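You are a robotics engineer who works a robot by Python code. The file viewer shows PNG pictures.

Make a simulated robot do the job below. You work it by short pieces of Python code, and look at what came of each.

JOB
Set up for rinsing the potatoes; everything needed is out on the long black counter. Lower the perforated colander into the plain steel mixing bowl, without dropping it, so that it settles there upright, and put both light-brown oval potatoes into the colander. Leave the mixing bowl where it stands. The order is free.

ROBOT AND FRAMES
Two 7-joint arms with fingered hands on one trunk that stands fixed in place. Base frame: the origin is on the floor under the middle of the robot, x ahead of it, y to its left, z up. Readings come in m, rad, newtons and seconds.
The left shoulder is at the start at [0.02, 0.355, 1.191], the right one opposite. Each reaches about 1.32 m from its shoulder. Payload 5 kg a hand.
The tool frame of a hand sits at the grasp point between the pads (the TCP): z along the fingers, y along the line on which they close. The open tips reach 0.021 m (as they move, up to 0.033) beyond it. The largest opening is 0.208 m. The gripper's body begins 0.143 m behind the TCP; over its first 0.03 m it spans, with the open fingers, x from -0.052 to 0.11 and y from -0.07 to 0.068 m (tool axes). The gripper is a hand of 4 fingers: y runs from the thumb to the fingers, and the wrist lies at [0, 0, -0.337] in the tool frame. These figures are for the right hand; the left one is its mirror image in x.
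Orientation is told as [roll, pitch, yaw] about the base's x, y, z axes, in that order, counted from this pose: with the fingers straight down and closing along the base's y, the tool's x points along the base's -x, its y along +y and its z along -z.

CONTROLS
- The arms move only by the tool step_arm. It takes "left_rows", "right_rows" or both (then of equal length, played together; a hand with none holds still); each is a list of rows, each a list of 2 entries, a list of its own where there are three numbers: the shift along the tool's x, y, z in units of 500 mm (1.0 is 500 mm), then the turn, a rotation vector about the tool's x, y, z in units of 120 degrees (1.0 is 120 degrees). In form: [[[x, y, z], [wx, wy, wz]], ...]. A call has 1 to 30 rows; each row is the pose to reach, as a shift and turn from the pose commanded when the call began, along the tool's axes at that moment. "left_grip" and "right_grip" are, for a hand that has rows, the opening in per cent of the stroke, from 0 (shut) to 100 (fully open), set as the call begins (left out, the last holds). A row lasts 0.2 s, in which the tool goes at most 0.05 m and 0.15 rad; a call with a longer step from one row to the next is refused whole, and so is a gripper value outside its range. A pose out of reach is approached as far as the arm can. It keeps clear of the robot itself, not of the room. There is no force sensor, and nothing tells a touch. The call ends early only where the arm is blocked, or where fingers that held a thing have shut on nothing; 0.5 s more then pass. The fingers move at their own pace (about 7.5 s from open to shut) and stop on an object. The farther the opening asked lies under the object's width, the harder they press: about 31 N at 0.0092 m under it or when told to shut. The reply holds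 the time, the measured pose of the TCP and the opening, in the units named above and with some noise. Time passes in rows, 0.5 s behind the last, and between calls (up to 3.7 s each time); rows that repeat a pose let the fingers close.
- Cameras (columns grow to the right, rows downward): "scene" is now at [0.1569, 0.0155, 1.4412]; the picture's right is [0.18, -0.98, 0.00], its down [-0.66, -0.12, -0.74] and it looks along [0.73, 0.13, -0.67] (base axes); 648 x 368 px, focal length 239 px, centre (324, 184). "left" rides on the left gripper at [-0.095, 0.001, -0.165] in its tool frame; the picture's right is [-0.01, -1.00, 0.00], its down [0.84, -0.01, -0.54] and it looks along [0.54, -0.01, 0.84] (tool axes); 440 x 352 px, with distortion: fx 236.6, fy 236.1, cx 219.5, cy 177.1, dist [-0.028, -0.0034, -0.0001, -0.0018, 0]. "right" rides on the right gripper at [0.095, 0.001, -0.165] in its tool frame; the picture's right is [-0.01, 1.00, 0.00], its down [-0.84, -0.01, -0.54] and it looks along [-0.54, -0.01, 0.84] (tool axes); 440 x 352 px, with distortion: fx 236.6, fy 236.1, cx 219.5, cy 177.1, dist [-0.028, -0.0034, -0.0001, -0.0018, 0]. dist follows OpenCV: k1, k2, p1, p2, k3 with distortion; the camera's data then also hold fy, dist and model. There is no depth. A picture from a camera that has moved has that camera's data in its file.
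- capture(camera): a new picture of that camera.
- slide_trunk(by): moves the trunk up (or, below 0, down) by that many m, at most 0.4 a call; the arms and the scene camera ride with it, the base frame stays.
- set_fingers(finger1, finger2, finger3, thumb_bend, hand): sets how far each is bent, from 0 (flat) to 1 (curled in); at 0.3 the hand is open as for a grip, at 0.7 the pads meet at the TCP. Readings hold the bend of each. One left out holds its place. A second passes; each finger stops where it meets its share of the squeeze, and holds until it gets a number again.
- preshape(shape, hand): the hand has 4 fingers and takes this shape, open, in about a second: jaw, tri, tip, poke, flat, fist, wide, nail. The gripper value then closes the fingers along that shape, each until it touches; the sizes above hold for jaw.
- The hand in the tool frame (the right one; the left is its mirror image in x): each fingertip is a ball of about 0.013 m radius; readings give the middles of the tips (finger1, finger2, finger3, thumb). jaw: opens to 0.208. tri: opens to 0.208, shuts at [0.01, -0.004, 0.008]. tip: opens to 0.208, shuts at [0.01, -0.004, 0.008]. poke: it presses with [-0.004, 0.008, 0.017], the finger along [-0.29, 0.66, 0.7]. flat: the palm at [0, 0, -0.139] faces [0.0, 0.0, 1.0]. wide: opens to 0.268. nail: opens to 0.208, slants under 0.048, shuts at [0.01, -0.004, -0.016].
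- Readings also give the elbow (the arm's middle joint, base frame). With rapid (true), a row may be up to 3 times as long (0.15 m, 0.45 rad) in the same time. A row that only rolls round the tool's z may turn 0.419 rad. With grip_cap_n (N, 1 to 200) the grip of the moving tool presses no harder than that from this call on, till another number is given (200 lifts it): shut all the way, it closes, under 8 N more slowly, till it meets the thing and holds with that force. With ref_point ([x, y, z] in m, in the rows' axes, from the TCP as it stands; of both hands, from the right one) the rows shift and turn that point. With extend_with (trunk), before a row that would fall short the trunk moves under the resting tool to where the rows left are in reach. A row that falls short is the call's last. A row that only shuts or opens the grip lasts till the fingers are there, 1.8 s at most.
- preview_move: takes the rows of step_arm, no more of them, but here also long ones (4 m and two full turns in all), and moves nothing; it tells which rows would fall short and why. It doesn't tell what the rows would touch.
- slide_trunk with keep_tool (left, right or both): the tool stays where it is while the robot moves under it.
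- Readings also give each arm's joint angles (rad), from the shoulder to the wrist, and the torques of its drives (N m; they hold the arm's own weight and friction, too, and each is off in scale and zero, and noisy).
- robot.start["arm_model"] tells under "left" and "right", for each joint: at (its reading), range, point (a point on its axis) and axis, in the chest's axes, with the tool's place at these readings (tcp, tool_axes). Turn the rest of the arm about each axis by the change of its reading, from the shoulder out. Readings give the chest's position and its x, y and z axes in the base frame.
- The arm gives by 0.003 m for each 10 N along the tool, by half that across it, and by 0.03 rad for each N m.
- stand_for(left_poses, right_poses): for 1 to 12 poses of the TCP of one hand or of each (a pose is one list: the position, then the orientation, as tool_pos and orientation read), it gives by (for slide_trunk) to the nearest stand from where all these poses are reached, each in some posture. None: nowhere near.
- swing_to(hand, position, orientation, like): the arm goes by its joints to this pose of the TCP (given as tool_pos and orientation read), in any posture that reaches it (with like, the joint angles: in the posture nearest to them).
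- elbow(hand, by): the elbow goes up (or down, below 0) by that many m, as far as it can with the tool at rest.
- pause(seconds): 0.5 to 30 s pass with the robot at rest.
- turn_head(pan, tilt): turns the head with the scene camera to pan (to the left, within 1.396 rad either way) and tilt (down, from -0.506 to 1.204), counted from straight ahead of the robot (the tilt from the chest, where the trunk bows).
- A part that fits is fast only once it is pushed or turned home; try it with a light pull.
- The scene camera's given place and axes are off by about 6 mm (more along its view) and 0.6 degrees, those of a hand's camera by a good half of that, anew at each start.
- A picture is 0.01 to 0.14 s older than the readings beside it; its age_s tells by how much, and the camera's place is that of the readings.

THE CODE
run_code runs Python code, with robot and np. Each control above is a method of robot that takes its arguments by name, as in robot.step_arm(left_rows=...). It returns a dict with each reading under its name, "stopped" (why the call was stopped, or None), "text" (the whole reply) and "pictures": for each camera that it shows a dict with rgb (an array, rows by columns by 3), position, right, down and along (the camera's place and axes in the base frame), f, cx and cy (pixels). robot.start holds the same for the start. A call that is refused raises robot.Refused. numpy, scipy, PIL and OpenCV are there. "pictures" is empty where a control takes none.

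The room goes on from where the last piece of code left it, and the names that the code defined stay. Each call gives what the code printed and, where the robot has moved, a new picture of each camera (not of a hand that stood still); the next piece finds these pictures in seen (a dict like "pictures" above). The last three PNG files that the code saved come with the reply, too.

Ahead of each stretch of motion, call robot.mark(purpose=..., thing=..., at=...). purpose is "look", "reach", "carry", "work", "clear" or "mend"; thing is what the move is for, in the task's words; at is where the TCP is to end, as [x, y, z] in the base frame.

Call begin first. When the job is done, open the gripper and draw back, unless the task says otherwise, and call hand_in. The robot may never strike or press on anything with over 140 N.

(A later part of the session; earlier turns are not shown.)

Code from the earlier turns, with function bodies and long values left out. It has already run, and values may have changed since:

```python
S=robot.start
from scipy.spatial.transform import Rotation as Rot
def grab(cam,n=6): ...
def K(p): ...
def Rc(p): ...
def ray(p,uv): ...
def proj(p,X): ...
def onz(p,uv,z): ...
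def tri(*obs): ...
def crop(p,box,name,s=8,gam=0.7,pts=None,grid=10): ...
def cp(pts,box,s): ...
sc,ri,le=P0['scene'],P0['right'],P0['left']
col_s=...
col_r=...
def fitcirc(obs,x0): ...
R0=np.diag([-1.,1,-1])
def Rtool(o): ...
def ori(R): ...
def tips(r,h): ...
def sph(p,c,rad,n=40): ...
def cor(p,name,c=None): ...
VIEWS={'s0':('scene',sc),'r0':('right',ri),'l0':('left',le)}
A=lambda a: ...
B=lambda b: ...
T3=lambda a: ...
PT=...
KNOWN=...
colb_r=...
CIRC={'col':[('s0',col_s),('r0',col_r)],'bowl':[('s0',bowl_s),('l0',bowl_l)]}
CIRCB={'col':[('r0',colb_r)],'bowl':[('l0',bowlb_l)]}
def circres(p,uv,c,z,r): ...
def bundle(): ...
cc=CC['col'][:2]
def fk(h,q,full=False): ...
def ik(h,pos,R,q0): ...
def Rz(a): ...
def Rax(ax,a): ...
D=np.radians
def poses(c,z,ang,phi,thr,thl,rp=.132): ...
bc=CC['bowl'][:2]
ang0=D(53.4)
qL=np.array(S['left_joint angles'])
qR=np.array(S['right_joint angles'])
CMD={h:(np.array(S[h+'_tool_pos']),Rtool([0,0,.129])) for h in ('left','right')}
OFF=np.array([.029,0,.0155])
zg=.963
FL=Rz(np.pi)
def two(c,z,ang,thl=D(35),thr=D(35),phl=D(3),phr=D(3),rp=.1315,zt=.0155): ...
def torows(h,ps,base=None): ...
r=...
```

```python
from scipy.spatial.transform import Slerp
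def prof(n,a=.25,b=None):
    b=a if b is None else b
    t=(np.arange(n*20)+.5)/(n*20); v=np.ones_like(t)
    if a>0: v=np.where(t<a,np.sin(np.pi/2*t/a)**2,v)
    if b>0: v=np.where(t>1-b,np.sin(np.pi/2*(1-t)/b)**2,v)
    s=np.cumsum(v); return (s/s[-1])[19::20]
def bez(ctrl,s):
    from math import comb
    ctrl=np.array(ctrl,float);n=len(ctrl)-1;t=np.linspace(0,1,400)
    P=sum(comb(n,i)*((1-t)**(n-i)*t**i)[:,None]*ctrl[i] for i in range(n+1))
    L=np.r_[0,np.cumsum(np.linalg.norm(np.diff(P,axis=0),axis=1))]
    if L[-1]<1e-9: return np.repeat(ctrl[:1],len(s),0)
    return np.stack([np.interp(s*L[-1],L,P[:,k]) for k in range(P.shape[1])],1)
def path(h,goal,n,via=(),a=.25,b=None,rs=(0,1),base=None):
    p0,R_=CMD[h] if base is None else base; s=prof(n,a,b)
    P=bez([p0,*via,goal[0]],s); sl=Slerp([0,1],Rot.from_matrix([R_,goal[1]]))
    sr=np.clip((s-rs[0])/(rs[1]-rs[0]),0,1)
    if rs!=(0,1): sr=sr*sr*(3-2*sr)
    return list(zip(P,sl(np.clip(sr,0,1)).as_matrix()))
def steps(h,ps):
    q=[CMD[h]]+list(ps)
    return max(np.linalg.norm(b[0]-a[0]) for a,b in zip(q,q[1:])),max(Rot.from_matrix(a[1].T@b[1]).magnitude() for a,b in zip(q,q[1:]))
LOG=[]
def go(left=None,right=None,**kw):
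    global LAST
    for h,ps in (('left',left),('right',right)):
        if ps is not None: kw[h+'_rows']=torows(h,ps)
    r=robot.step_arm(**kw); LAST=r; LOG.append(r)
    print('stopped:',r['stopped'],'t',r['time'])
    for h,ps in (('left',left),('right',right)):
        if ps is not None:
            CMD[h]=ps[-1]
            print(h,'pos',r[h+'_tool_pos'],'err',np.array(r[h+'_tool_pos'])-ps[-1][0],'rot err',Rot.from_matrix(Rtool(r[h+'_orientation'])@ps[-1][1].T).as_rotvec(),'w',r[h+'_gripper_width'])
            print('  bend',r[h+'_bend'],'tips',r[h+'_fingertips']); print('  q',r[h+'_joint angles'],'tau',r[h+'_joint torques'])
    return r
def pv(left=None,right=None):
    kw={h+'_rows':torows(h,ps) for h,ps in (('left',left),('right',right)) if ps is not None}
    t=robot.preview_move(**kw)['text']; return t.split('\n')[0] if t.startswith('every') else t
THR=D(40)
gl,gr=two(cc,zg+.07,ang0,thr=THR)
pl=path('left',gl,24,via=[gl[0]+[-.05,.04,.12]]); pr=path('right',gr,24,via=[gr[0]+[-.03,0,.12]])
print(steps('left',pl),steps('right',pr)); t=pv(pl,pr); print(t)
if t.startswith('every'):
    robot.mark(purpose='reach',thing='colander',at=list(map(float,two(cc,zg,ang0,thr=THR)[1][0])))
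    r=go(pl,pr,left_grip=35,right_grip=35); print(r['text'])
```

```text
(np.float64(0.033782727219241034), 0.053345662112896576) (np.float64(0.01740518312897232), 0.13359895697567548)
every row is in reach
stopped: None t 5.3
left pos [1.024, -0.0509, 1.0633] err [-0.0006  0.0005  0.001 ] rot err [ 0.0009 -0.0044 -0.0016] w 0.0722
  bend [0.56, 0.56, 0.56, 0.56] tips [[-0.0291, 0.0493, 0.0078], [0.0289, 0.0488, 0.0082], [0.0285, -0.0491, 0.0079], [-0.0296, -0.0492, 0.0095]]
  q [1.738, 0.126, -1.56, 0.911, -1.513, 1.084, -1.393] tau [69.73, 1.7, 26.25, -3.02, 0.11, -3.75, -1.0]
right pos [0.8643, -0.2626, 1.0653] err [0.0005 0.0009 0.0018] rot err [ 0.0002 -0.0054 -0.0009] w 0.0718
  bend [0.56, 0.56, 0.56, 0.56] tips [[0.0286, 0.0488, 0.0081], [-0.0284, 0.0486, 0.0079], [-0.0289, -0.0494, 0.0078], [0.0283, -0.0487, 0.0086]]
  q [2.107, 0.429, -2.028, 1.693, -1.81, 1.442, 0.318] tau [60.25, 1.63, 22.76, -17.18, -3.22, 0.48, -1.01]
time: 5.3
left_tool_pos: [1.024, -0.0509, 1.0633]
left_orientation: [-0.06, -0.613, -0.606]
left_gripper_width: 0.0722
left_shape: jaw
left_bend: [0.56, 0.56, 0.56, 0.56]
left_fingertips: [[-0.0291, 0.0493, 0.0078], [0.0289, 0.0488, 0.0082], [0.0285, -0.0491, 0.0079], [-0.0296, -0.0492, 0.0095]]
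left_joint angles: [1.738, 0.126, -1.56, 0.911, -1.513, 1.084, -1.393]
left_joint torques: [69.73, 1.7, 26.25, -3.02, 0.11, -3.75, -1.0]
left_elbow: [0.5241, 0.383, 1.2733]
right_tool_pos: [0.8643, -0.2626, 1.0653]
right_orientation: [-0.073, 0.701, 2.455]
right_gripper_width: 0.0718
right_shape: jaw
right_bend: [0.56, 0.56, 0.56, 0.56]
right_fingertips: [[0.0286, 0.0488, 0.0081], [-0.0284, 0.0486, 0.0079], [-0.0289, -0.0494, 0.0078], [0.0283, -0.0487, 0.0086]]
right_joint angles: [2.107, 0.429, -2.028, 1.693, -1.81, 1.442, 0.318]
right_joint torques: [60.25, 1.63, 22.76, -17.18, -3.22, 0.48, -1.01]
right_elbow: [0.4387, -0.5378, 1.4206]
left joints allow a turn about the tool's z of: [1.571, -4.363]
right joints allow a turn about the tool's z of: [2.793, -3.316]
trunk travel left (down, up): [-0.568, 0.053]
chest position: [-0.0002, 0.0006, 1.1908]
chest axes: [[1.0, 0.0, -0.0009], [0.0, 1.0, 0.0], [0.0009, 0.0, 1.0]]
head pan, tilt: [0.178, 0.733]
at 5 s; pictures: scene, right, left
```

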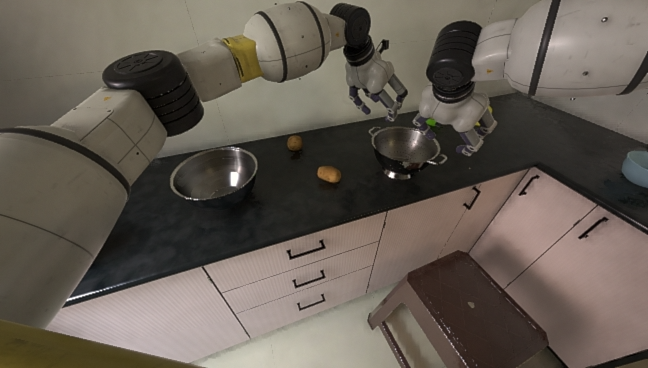

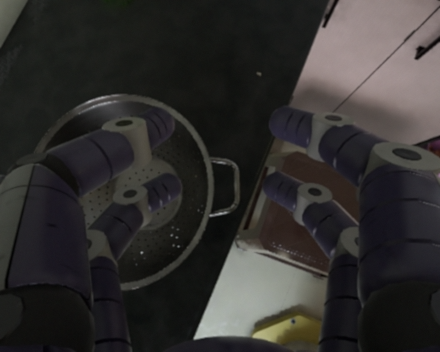

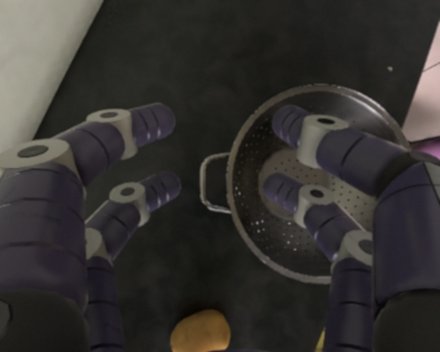

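```python
def grab(cam,n=8):
    ps=[robot.capture(camera=cam)['pictures'][cam] for i in range(n)]
    q=dict(ps[-1]); q['rgb']=np.clip(np.mean([p['rgb'].astype(float) for p in ps],0),0,255).astype(np.uint8)
    for k in ('position','right','down','along'): q[k]=np.mean([p[k] for p in ps],0)
    q['sd']=np.std([p['position'] for p in ps],0)
    return q
P1={c:grab(c) for c in ['scene','right','left']}
print(P1['left']['sd'])
def ring(c,z,r,n=90):
    t=np.linspace(0,2*np.pi,n,endpoint=False); return np.c_[c[0]+r*np.cos(t),c[1]+r*np.sin(t),np.full(n,z)]
def handles(c,z,ang):
    u=np.array([np.cos(ang),np.sin(ang),0]);t=np.array([-u[1],u[0],0])
    q=[(.123,.032),(.136,.03),(.145,.025),(.148,.015),(.148,0)]
    return np.array([np.r_[c,z]+s*a*u+k*b*t for s in(1,-1) for k in (1,-1) for a,b in q])
M=np.vstack([ring(cc,.9712,.1171),handles(cc,.966,ang0),ring(cc,.8674,.0592,40)])
crop(P1['right'],(25,80,265,300),'a.png',6,pts=proj(cor(P1['right'],'right'),M),grid=20)
crop(P1['left'],(185,70,425,290),'b.png',6,pts=proj(cor(P1['left'],'left'),M),grid=20)
crop(P1['scene'],(330,40,520,190),'c.png',8,pts=np.vstack([sph(cor(P1['scene'],'scene'),c,.013,12) for c in np.vstack([tips(LAST,'left'),tips(LAST,'right')])]),grid=20)
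```

```text
[0. 0. 0.]
at 5 s; pictures: a.png, b.png, c.png
```

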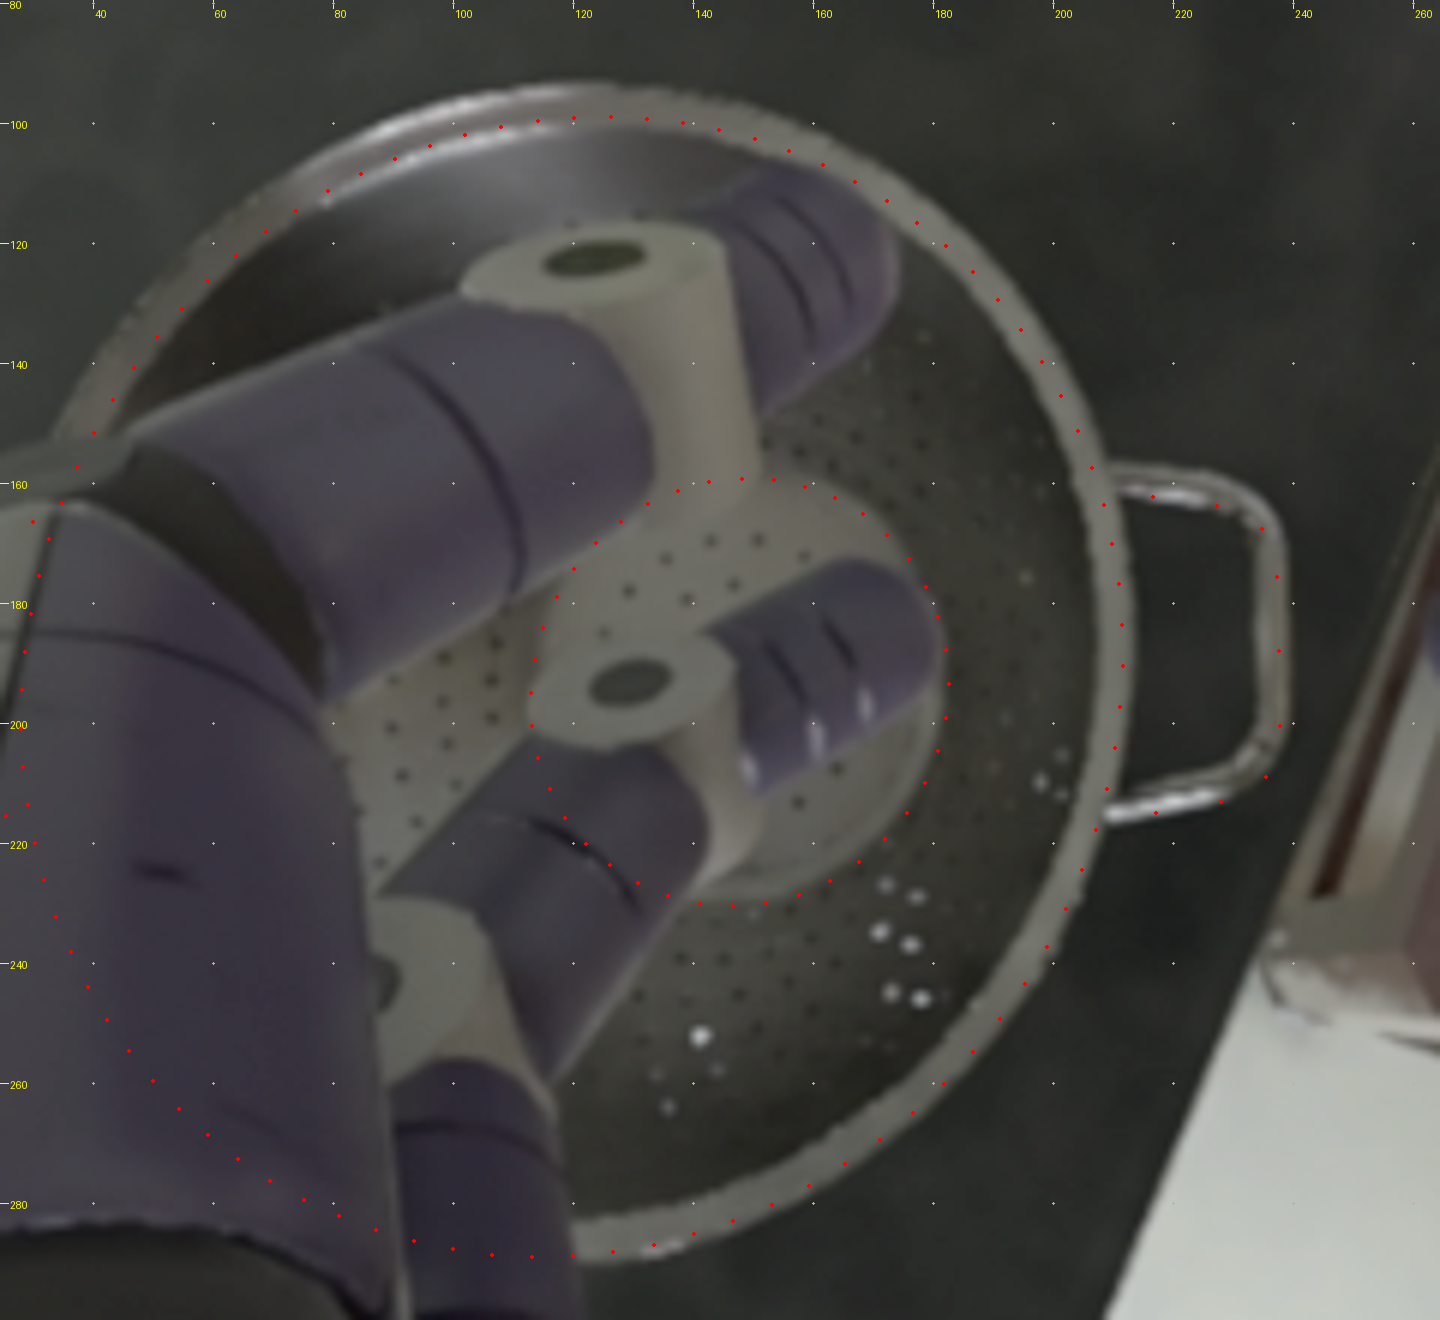

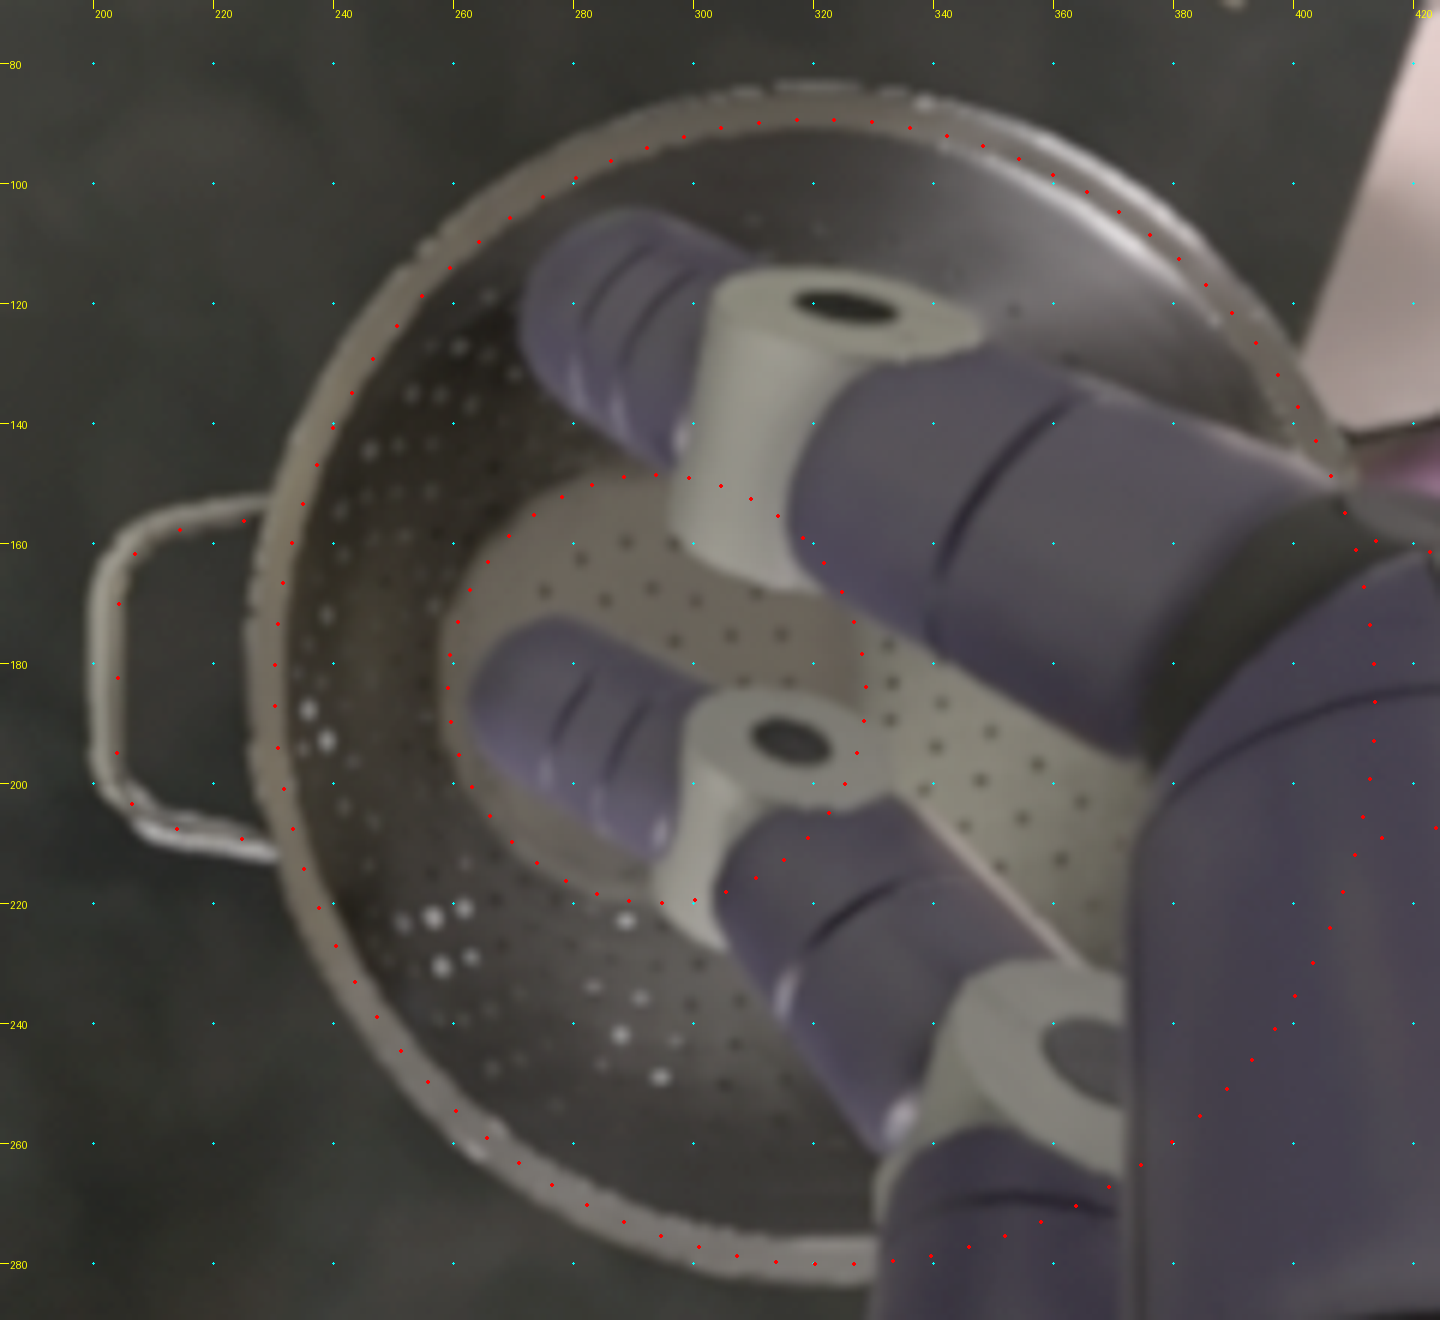

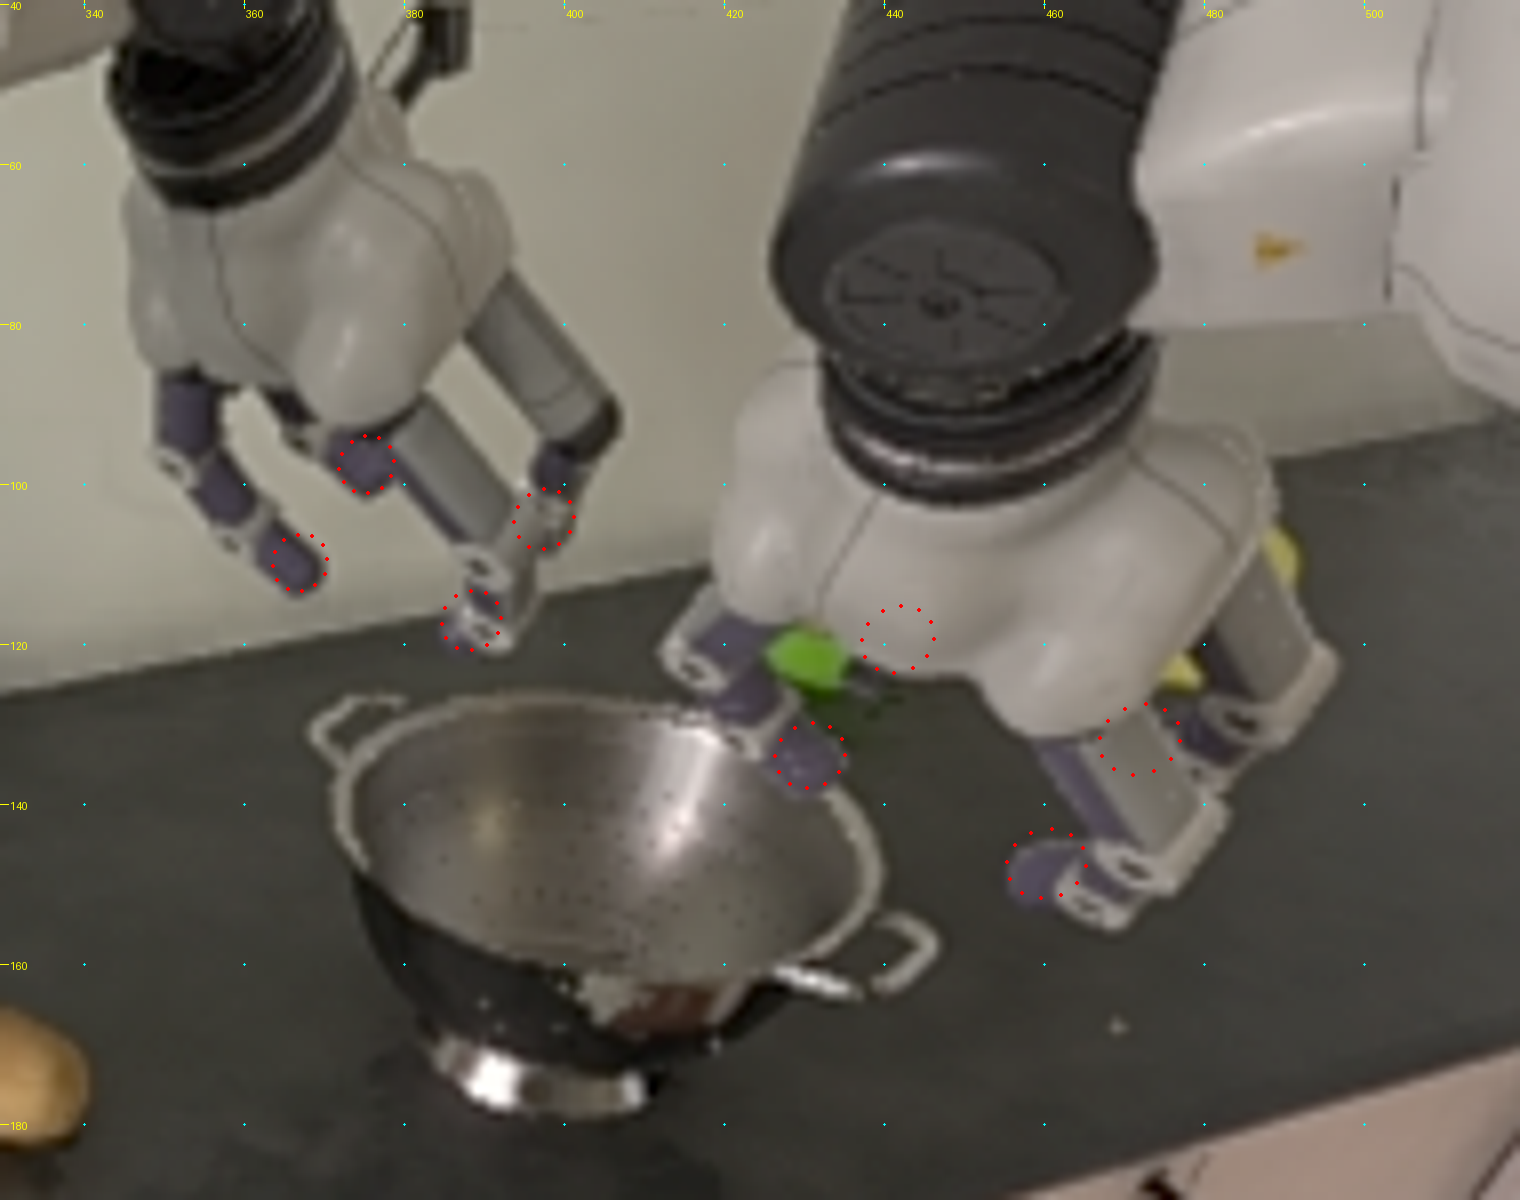

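```python
VIEWS.update({'r1':('right',P1['right']),'l1':('left',P1['left']),'s1':('scene',P1['scene'])})
A=lambda a:cp(a,(25,80),6); B=lambda b:cp(b,(185,70),6); Cc=lambda b:cp(b,(330,40),8)
def blob(p,uv,w=4):
    u,v=map(int,np.round(uv)); g=p['rgb'][v-w:v+w+1,u-w:u+w+1].astype(float).sum(2); g=np.clip(g-(g.max()+np.median(g))/2,0,None)
    yy,xx=np.mgrid[-w:w+1,-w:w+1]; return np.array([u+(g*xx).sum()/g.sum(),v+(g*yy).sum()/g.sum()])
CIRC['col']=[('s0',col_s),('r0',col_r),('r1',A([(85,420),(160,315),(260,220),(380,145),(500,112),(610,106),(740,123),(880,190),(985,280),(1060,390),(1108,530),(1116,650),(1098,800),(1040,945),(950,1075),(840,1170),(720,1225),(600,1243)])),
 ('l1',B([(1325,450),(1250,330),(1150,225),(1030,150),(900,112),(800,107),(680,122),(560,170),(440,260),(350,375),(290,510),(266,650),(274,780),(320,915),(400,1050),(510,1160),(640,1232),(760,1259),(850,1261)]))]
CIRCB['col']=[('r0',colb_r),('r1',A([(780,472),(860,502),(915,560),(943,700),(910,810),(840,872),(740,900),(540,620)])),('l1',B([(640,468),(550,490),(470,570),(440,660),(445,760),(500,845),(600,897),(865,660)]))]
PT['cr3']={'s0':blob(sc,PT['cr3']['s0'],3),'r0':blob(ri,PT['cr3']['r0']),'r1':blob(P1['right'],(259,73.5)),'l1':blob(P1['left'],(389.5,68.5))}
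S12=lambda a:cp(a,(355,110),12); R10=lambda a:cp(a,(155,150),10)
PT['hA1']={'s0':S12((1092,568)),'r0':R10((148,305)),'r1':A((1255,510))}
PT['hA2']={'s0':S12((1005,647)),'r0':R10((275,171)),'r1':A((1252,770))}
PT['hB1']={'s0':S12((175,262)),'r0':R10((1125,792)),'l1':B((125,808))}
PT['hB2']={'s0':S12((250,210)),'r0':R10((992,897)),'l1':B((126,540))}
T1L,T1R=tips(LAST,'left'),tips(LAST,'right')
KNOWN+=[('s1',T1L[1],Cc((297,567)),.7),('s1',T1R[2],Cc((811,760)),.7),('s1',T1R[1],Cc((1046,872)),.9)]
CAL,XX,CC=bundle()
hA=(XX['hA1']+XX['hA2'])/2;hB=(XX['hB1']+XX['hB2'])/2
print(hA,hB,(hA+hB)/2,np.degrees(np.arctan2(*(hB-hA)[1::-1])))
r1,l1=cor(P1['right'],'right'),cor(P1['left'],'left')
cc=CC['col'][:2]; zr=CC['col'][2]; zh=(hA[2]+hB[2])/2
u=np.array([np.cos(ang0),np.sin(ang0)]);tt=np.array([-u[1],u[0]])
for p,pts in ((r1,A([(1098,650),(1136,650),(1256,640),(1290,640),(1150,482),(1150,803)])),(l1,B([(287,670),(246,670),(124,675),(88,675),(230,513),(230,842)]))):
    X=np.vstack([onz(p,pts[:2],zr),onz(p,pts[2:],zh)])[:,:2]-cc; print(X@u,X@tt)
```

```text
rms 0.5597056937212612 2.4587700584563663
scene [ 0.0029  0.0033 -0.0065 -0.0013  0.0025  0.0055]
right [-0.0009  0.0013 -0.     -0.005  -0.0001 -0.0015]
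left [-0.0001  0.0008  0.0034 -0.0049 -0.0008  0.001 ]
h1l [0.548  0.1957 0.7335] [0.0016 0.0018 0.0035]
h1r [0.6078 0.0942 0.7334] [0.0017 0.0015 0.0035]
h2l [0.5486 0.1954 0.5218] [0.0017 0.0018 0.0049]
h2r [0.6081 0.0946 0.5218] [0.0017 0.0016 0.005 ]
h3l [0.5488 0.1953 0.2953] [0.0018 0.002  0.007 ]
h3r [0.6083 0.0948 0.2953] [0.0019 0.0017 0.007 ]
hv [ 0.9385 -0.4816  0.6781] [0.0039 0.0028 0.0058]
hv2 [ 0.9386 -0.4816  0.7767] [0.0039 0.0028 0.0052]
hole [ 0.6154 -0.4818  0.4761] [0.0018 0.003  0.006 ]
gapb [ 0.766  -0.1157  0.0952] [0.005  0.0028 0.0153]
cr1 [ 1.3055 -0.5053  0.8485] [0.0057 0.003  0.0037]
cr2 [ 1.2288 -0.5356  0.8491] [0.0052 0.0031 0.0037]
cr3 [ 0.9927 -0.4327  0.8487] [0.0012 0.0014 0.0024]
pot1 [0.8308 0.1128 0.874 ] [0.0028 0.002  0.0039]
hA1 [ 0.87   -0.2807  0.9692] [0.0011 0.0009 0.0024]
hA2 [ 0.8292 -0.2492  0.9698] [0.0008 0.0008 0.0021]
hB1 [ 0.9991 -0.0173  0.9688] [0.0012 0.0009 0.0021]
hB2 [ 1.0417 -0.0478  0.9693] [0.0013 0.0009 0.0024]
col [ 0.9346 -0.1493  0.9725  0.1174  0.8673  0.0601] [0.0008 0.0005 0.0013 0.0004 0.0024 0.0005]
bowl [0.674  0.4538 0.97   0.1275 0.8464 0.0576] [0.0015 0.0015 0.0019 0.0008 0.0054 0.0009]
[ 0.8496 -0.2649  0.9695] [ 1.0204 -0.0325  0.9691] [ 0.935  -0.1487  0.9693] 53.6847602667174
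[-0.113  -0.1206 -0.1442 -0.1509 -0.1233 -0.1229] [ 0.0014  0.0015 -0.0004 -0.0003 -0.0329  0.0315]
[0.1133 0.1214 0.1451 0.1522 0.1245 0.124 ] [-0.0003 -0.0002  0.001   0.0011 -0.0314  0.0337]
at 5 s; pictures: none, as the robot has not moved
```

```python
cc=np.array([.9348,-.149]); ang0=D(53.7); zg=.9642
def G(c,z,ang): return two(c,z,ang,thr=THR,phl=D(1.5),phr=D(1.5),rp=.132,zt=.008)
gl,gr=G(cc,zg,ang0)
pl=path('left',gl,8,a=.35,b=.5); pr=path('right',gr,8,a=.35,b=.5)
t=pv(pl,pr); print(t)
if t.startswith('every'):
    robot.mark(purpose='reach',thing='colander',at=list(map(float,gr[0])))
    r=go(pl,pr,left_grip=30,right_grip=30)
    print(tips(r,'left'),tips(r,'right'))
    P2={c:grab(c,4) for c in ['scene','right','left']}
    M=np.vstack([ring(cc,.9725,.1172),handles(cc,.9692,ang0)])
    crop(P2['right'],(100,90,340,290),'a.png',4,pts=proj(cor(P2['right'],'right'),M),grid=20)
    crop(P2['left'],(100,90,340,290),'b.png',4,pts=proj(cor(P2['left'],'left'),M),grid=20)
    crop(P2['scene'],(330,70,500,200),'c.png',7,grid=20)
```

```text
every row is in reach
stopped: None t 7.3
left pos [1.0283, -0.0521, 0.9885] err [-0.0005  0.0014  0.0011] rot err [ 0.0023 -0.0009 -0.0051] w 0.0618
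  bend [0.58, 0.58, 0.58, 0.58] tips [[-0.0286, 0.0439, 0.0083], [0.029, 0.0438, 0.008], [0.0288, -0.0433, 0.0095], [-0.029, -0.0444, 0.0082]]
  q [1.682, 0.129, -1.627, 0.942, -1.552, 0.997, -1.361] tau [71.11, -0.1, 28.38, -2.14, 0.01, -3.91, -0.87]
right pos [0.8697, -0.2656, 0.9911] err [-0.0003  0.0004  0.0021] rot err [ 0.001  -0.0048  0.002 ] w 0.0625
  bend [0.58, 0.58, 0.58, 0.58] tips [[0.0292, 0.044, 0.0079], [-0.0289, 0.0441, 0.008], [-0.0291, -0.044, 0.008], [0.0294, -0.0447, 0.0081]]
  q [2.033, 0.41, -2.079, 1.695, -1.873, 1.398, 0.361] tau [65.21, 0.97, 22.73, -15.84, -3.22, 0.64, -0.8]
[[ 1.0772 -0.0335  0.997 ]
 [ 1.0387 -0.0059  0.9643]
 [ 0.9876 -0.0765  0.9652]
 [ 1.0248 -0.1045  0.9995]] [[ 0.8656 -0.3176  1.0026]
 [ 0.8305 -0.2906  0.965 ]
 [ 0.8823 -0.2194  0.9675]
 [ 0.9182 -0.2462  1.0052]]
at 7 s; pictures: scene, right, left, a.png, b.png, c.png
```

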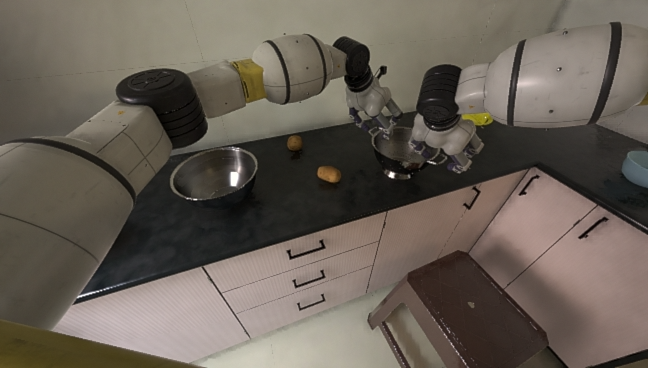

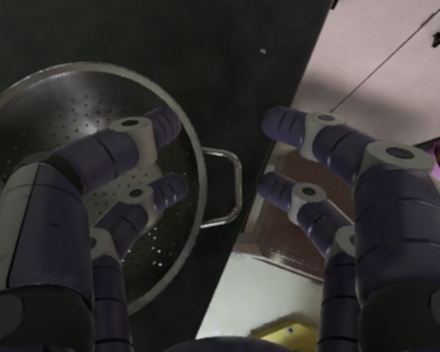

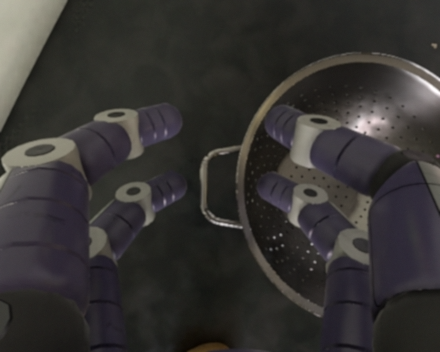

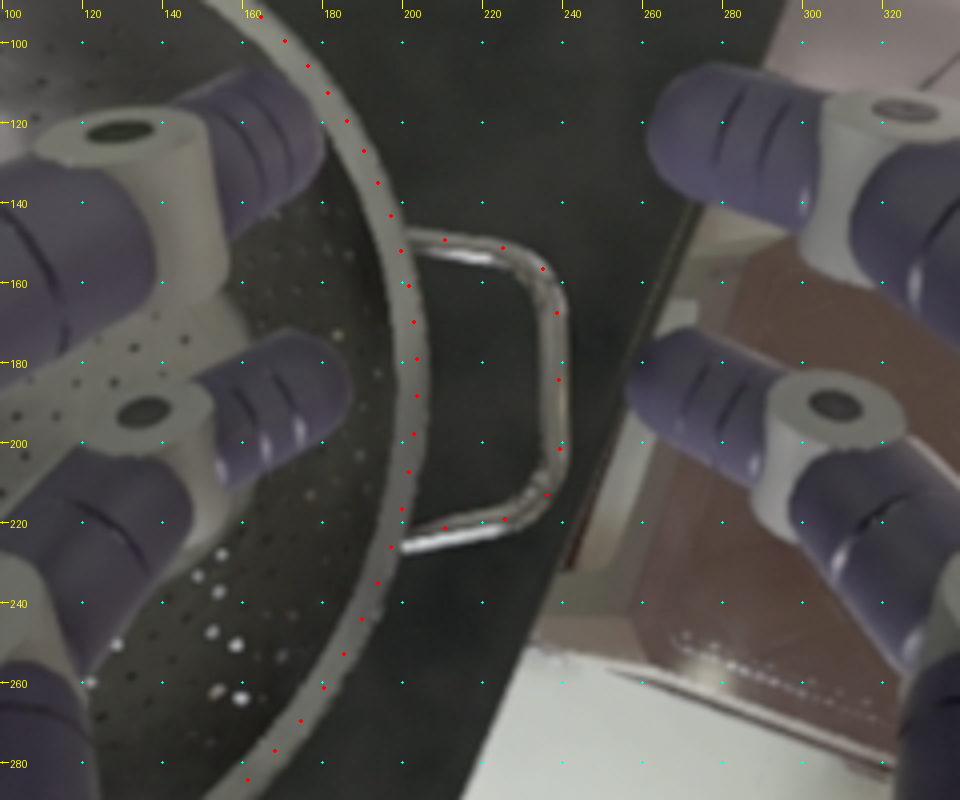

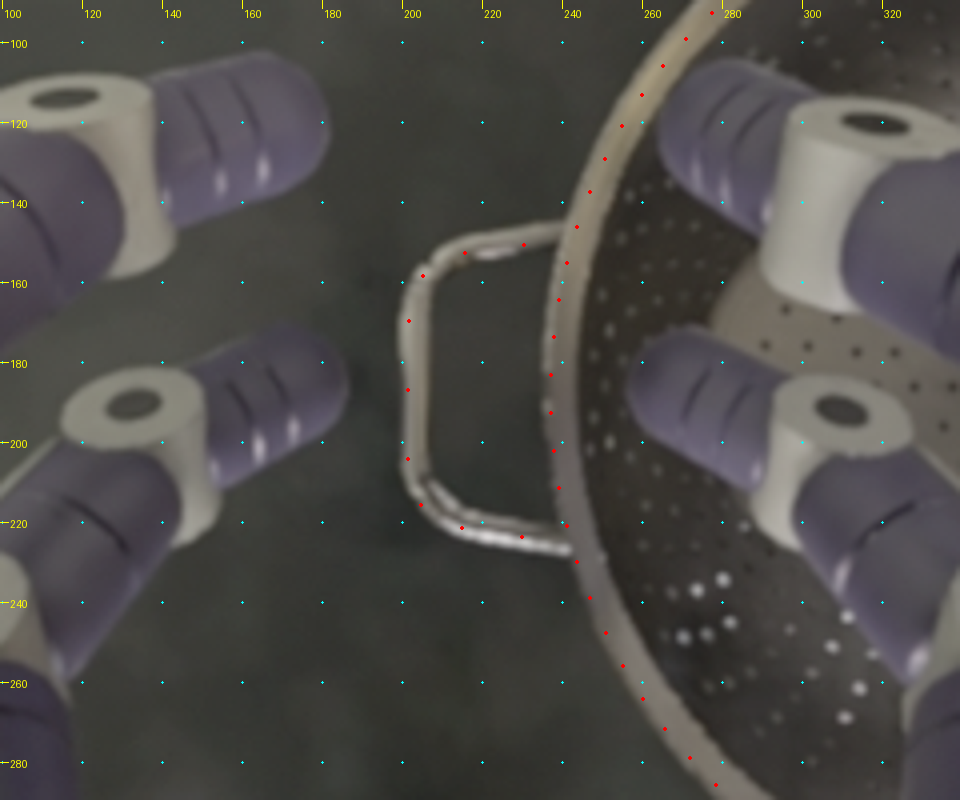

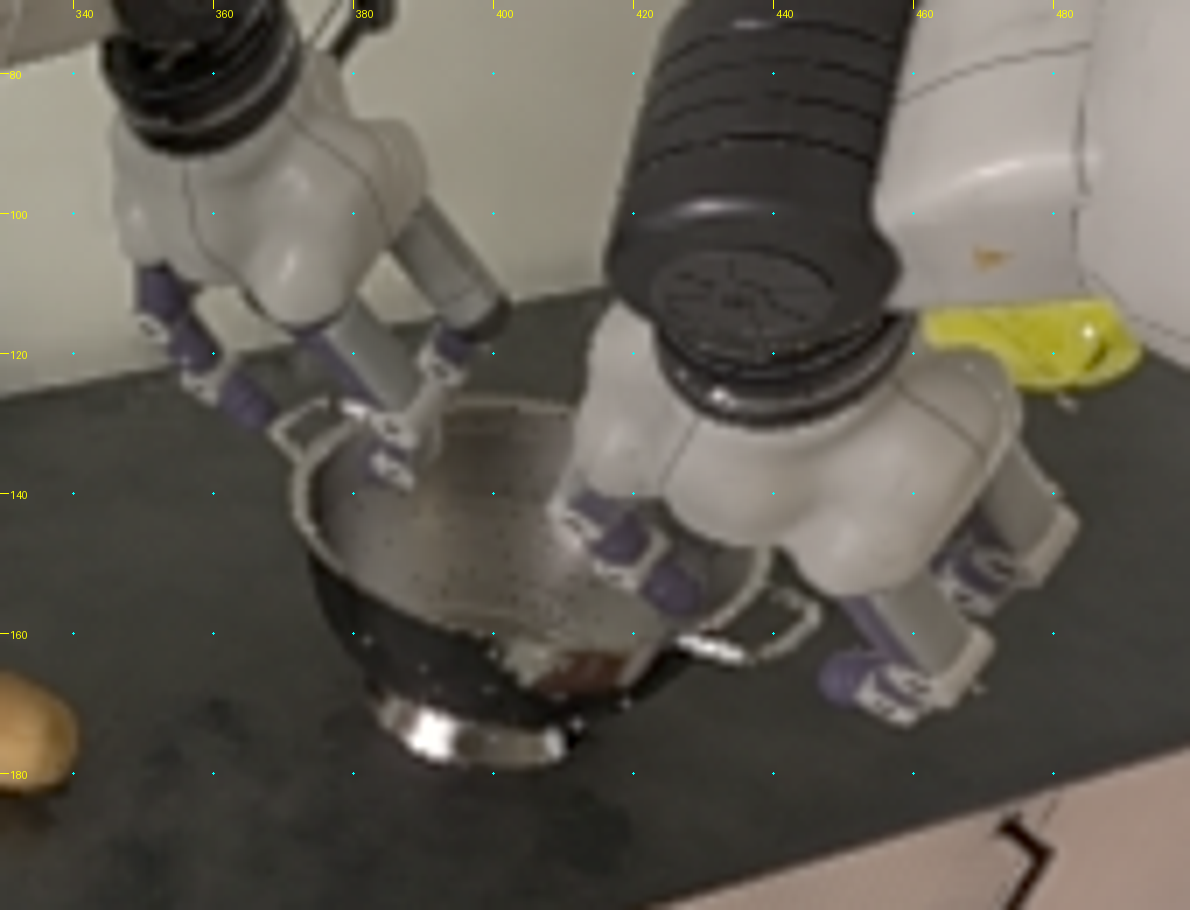

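```python
r=go([CMD['left']],[CMD['right']],left_grip=12,right_grip=12,grip_cap_n=26)
print(tips(r,'left'),tips(r,'right')); print([l for l in r['text'].split('\n') if not l.startswith(('left_','right_'))])
def look(box=(330,70,500,200),M=None,s=7):
    P={c:grab(c,4) for c in ['scene','right','left']}
    for c,n in (('right','a'),('left','b')):
        crop(P[c],(100,90,340,290),n+'.png',4,pts=None if M is None else proj(cor(P[c],c),M),grid=20)
    crop(P['scene'],box,'c.png',s,grid=20)
    return P
P3=look(M=M)
```

```text
stopped: None t 12.8
left pos [1.0272, -0.0551, 0.9853] err [-0.0016 -0.0016 -0.0021] rot err [-0.0093  0.0097  0.    ] w 0.0263
  bend [0.65, 0.64, 0.63, 0.65] tips [[-0.0291, 0.0255, 0.0094], [0.0288, 0.0292, 0.0084], [0.0288, -0.0284, 0.0093], [-0.0289, -0.0248, 0.0087]]
  q [1.679, 0.127, -1.623, 0.942, -1.546, 0.997, -1.356] tau [75.17, 9.84, 24.9, -7.42, -2.7, -3.15, -1.28]
right pos [0.8723, -0.2637, 0.99] err [0.0023 0.0023 0.001 ] rot err [ 0.0154 -0.0148 -0.0012] w 0.0358
  bend [0.7, 0.67, 0.64, 0.64] tips [[0.0296, 0.0169, 0.0034], [-0.0296, 0.0237, 0.0052], [-0.0288, -0.0288, 0.0061], [0.0291, -0.0225, 0.0034]]
  q [2.032, 0.415, -2.077, 1.698, -1.881, 1.389, 0.377] tau [64.51, 4.35, 19.67, -15.03, -2.25, 3.85, -1.4]
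[[ 1.0661 -0.0516  0.9932]
 [ 1.0288 -0.0212  0.9608]
 [ 0.9951 -0.0679  0.9623]
 [ 1.0359 -0.0918  0.9957]] [[ 0.8818 -0.2926  1.0057]
 [ 0.8434 -0.2705  0.9658]
 [ 0.8755 -0.2289  0.9682]
 [ 0.9048 -0.2607  1.0072]]
['time: 12.8', "left joints allow a turn about the tool's z of: [1.571, -4.363]", "right joints allow a turn about the tool's z of: [2.793, -3.316]", 'trunk travel left (down, up): [-0.568, 0.053]', 'chest position: [0.0001, 0.0006, 1.1909]', 'chest axes: [[1.0, 0.0, -0.0012], [0.0, 1.0, 0.0], [0.0012, 0.0, 1.0]]', 'head pan, tilt: [0.178, 0.733]']
at 15 s; pictures: scene, right, left, a.png, b.png, c.png
```

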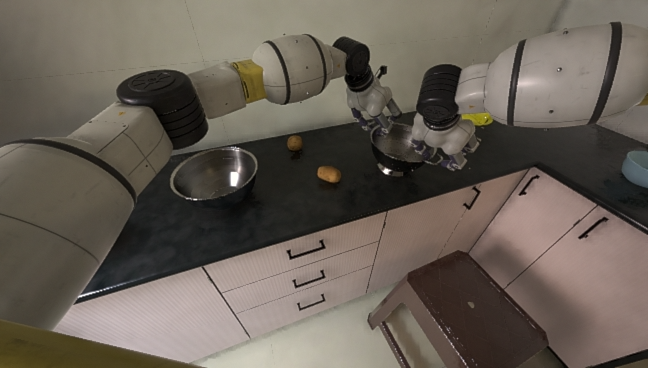

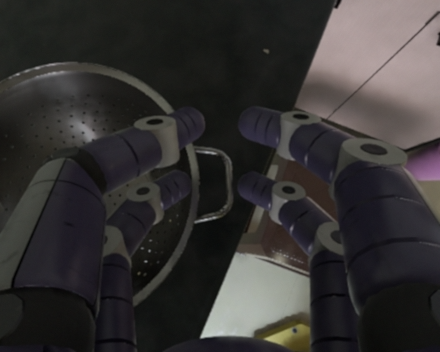

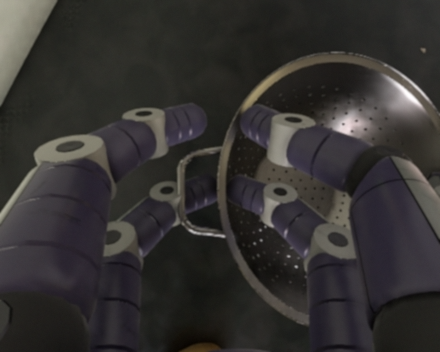

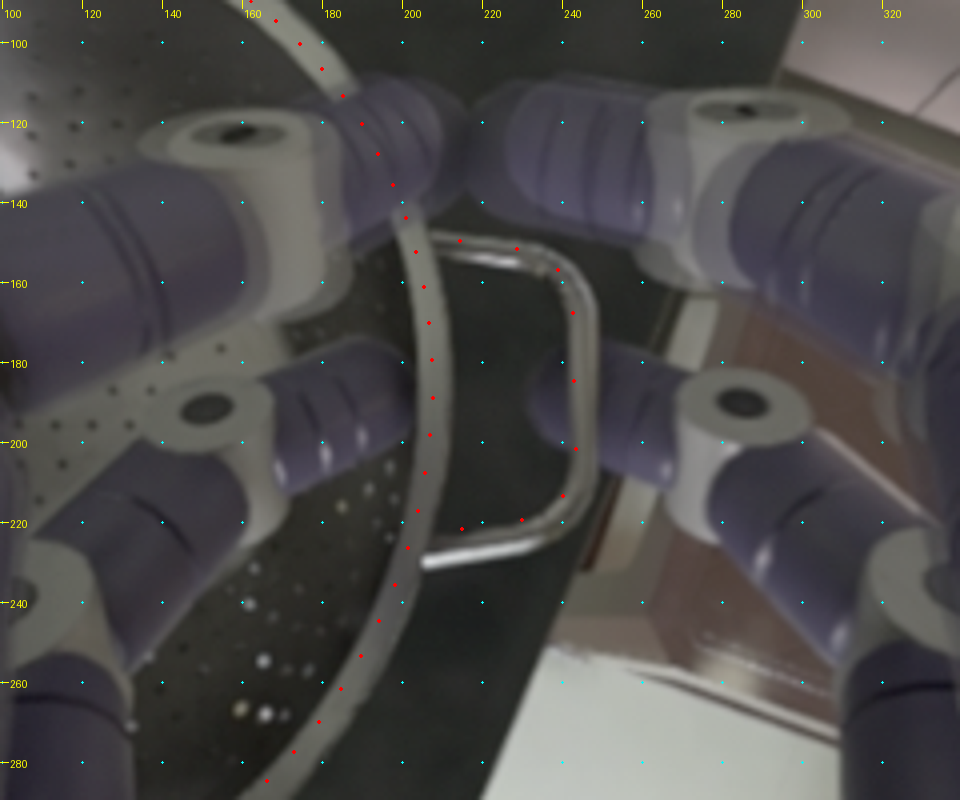

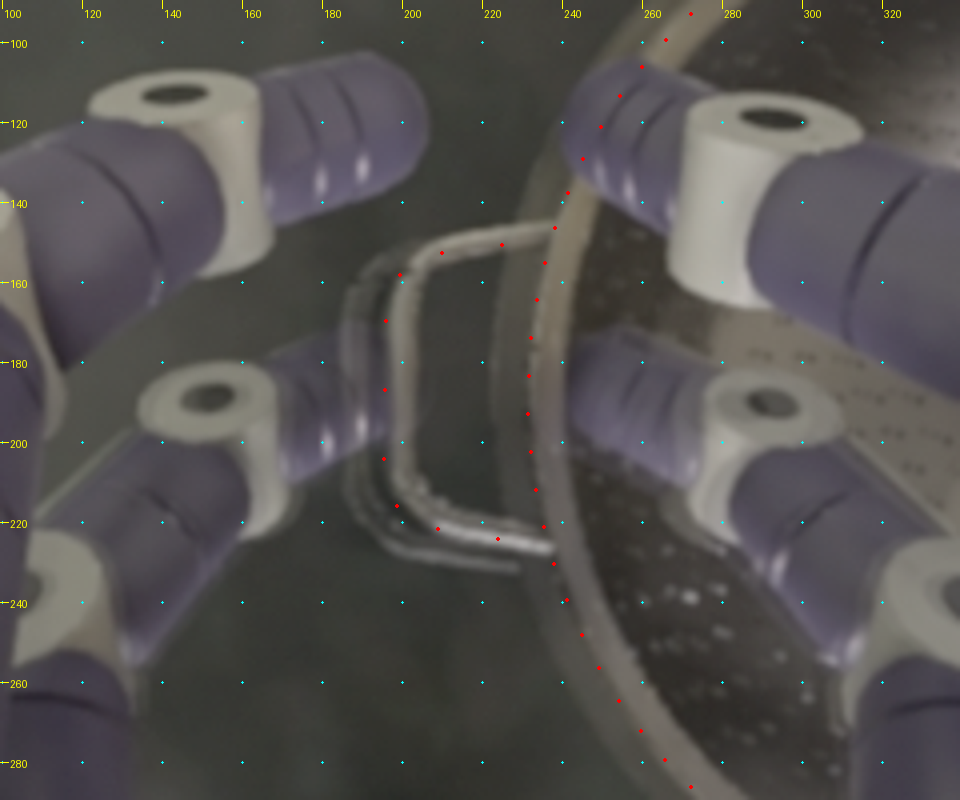

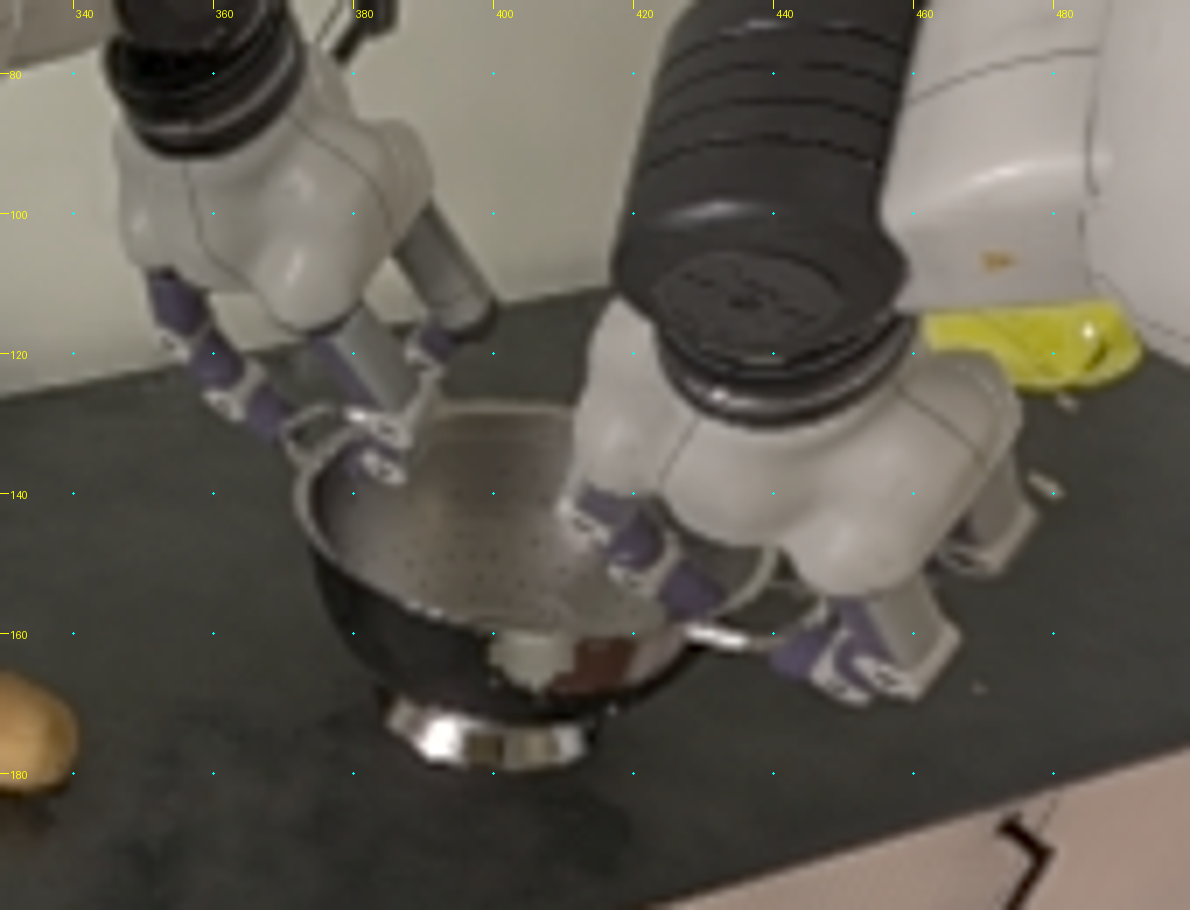

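```python
r=robot.pause(seconds=.5); LAST=r; print(r['text']); print(tips(r,'left'),tips(r,'right'))
P4=look(M=M)
```

```text
time: 15.3
left_tool_pos: [1.0237, -0.0587, 0.9886]
left_orientation: [-0.064, -0.609, -0.599]
left_gripper_width: 0.0226
left_shape: jaw
left_bend: [0.65, 0.71, 0.69, 0.65]
left_fingertips: [[-0.0291, 0.0255, 0.0094], [0.0284, 0.0131, 0.0039], [0.0291, -0.0173, 0.0058], [-0.0289, -0.0248, 0.0087]]
left_joint angles: [1.677, 0.127, -1.616, 0.941, -1.536, 0.998, -1.36]
left_joint torques: [71.76, 15.94, 19.41, -10.4, -4.57, -2.71, -1.21]
left_elbow: [0.5271, 0.3836, 1.2439]
right_tool_pos: [0.8722, -0.2601, 0.9904]
right_orientation: [-0.061, 0.7, 2.466]
right_gripper_width: 0.0265
right_shape: jaw
right_bend: [0.65, 0.65, 0.61, 0.65]
right_fingertips: [[0.0292, 0.0254, 0.0078], [-0.0285, 0.0257, 0.0094], [-0.029, -0.0351, 0.0106], [0.0281, -0.0269, 0.0079]]
right_joint angles: [2.032, 0.408, -2.075, 1.691, -1.878, 1.391, 0.375]
right_joint torques: [60.84, 9.32, 17.46, -13.0, -1.53, 6.26, -1.37]
right_elbow: [0.4602, -0.5286, 1.3883]
trunk travel left (down, up): [-0.568, 0.053]
chest position: [-0.0002, 0.0007, 1.1909]
chest axes: [[1.0, 0.0002, -0.001], [-0.0002, 1.0, -0.0001], [0.001, 0.0001, 1.0]]
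head pan, tilt: [0.178, 0.733]
[[ 1.0626 -0.0552  0.9962]
 [ 1.0139 -0.0365  0.9685]
 [ 0.9963 -0.0613  0.9681]
 [ 1.0324 -0.0953  0.9993]] [[ 0.8788 -0.2972  1.0021]
 [ 0.845  -0.2704  0.9637]
 [ 0.8814 -0.2218  0.9653]
 [ 0.9092 -0.2547  1.0037]]
at 16 s; pictures: scene, a.png, b.png, c.png
```

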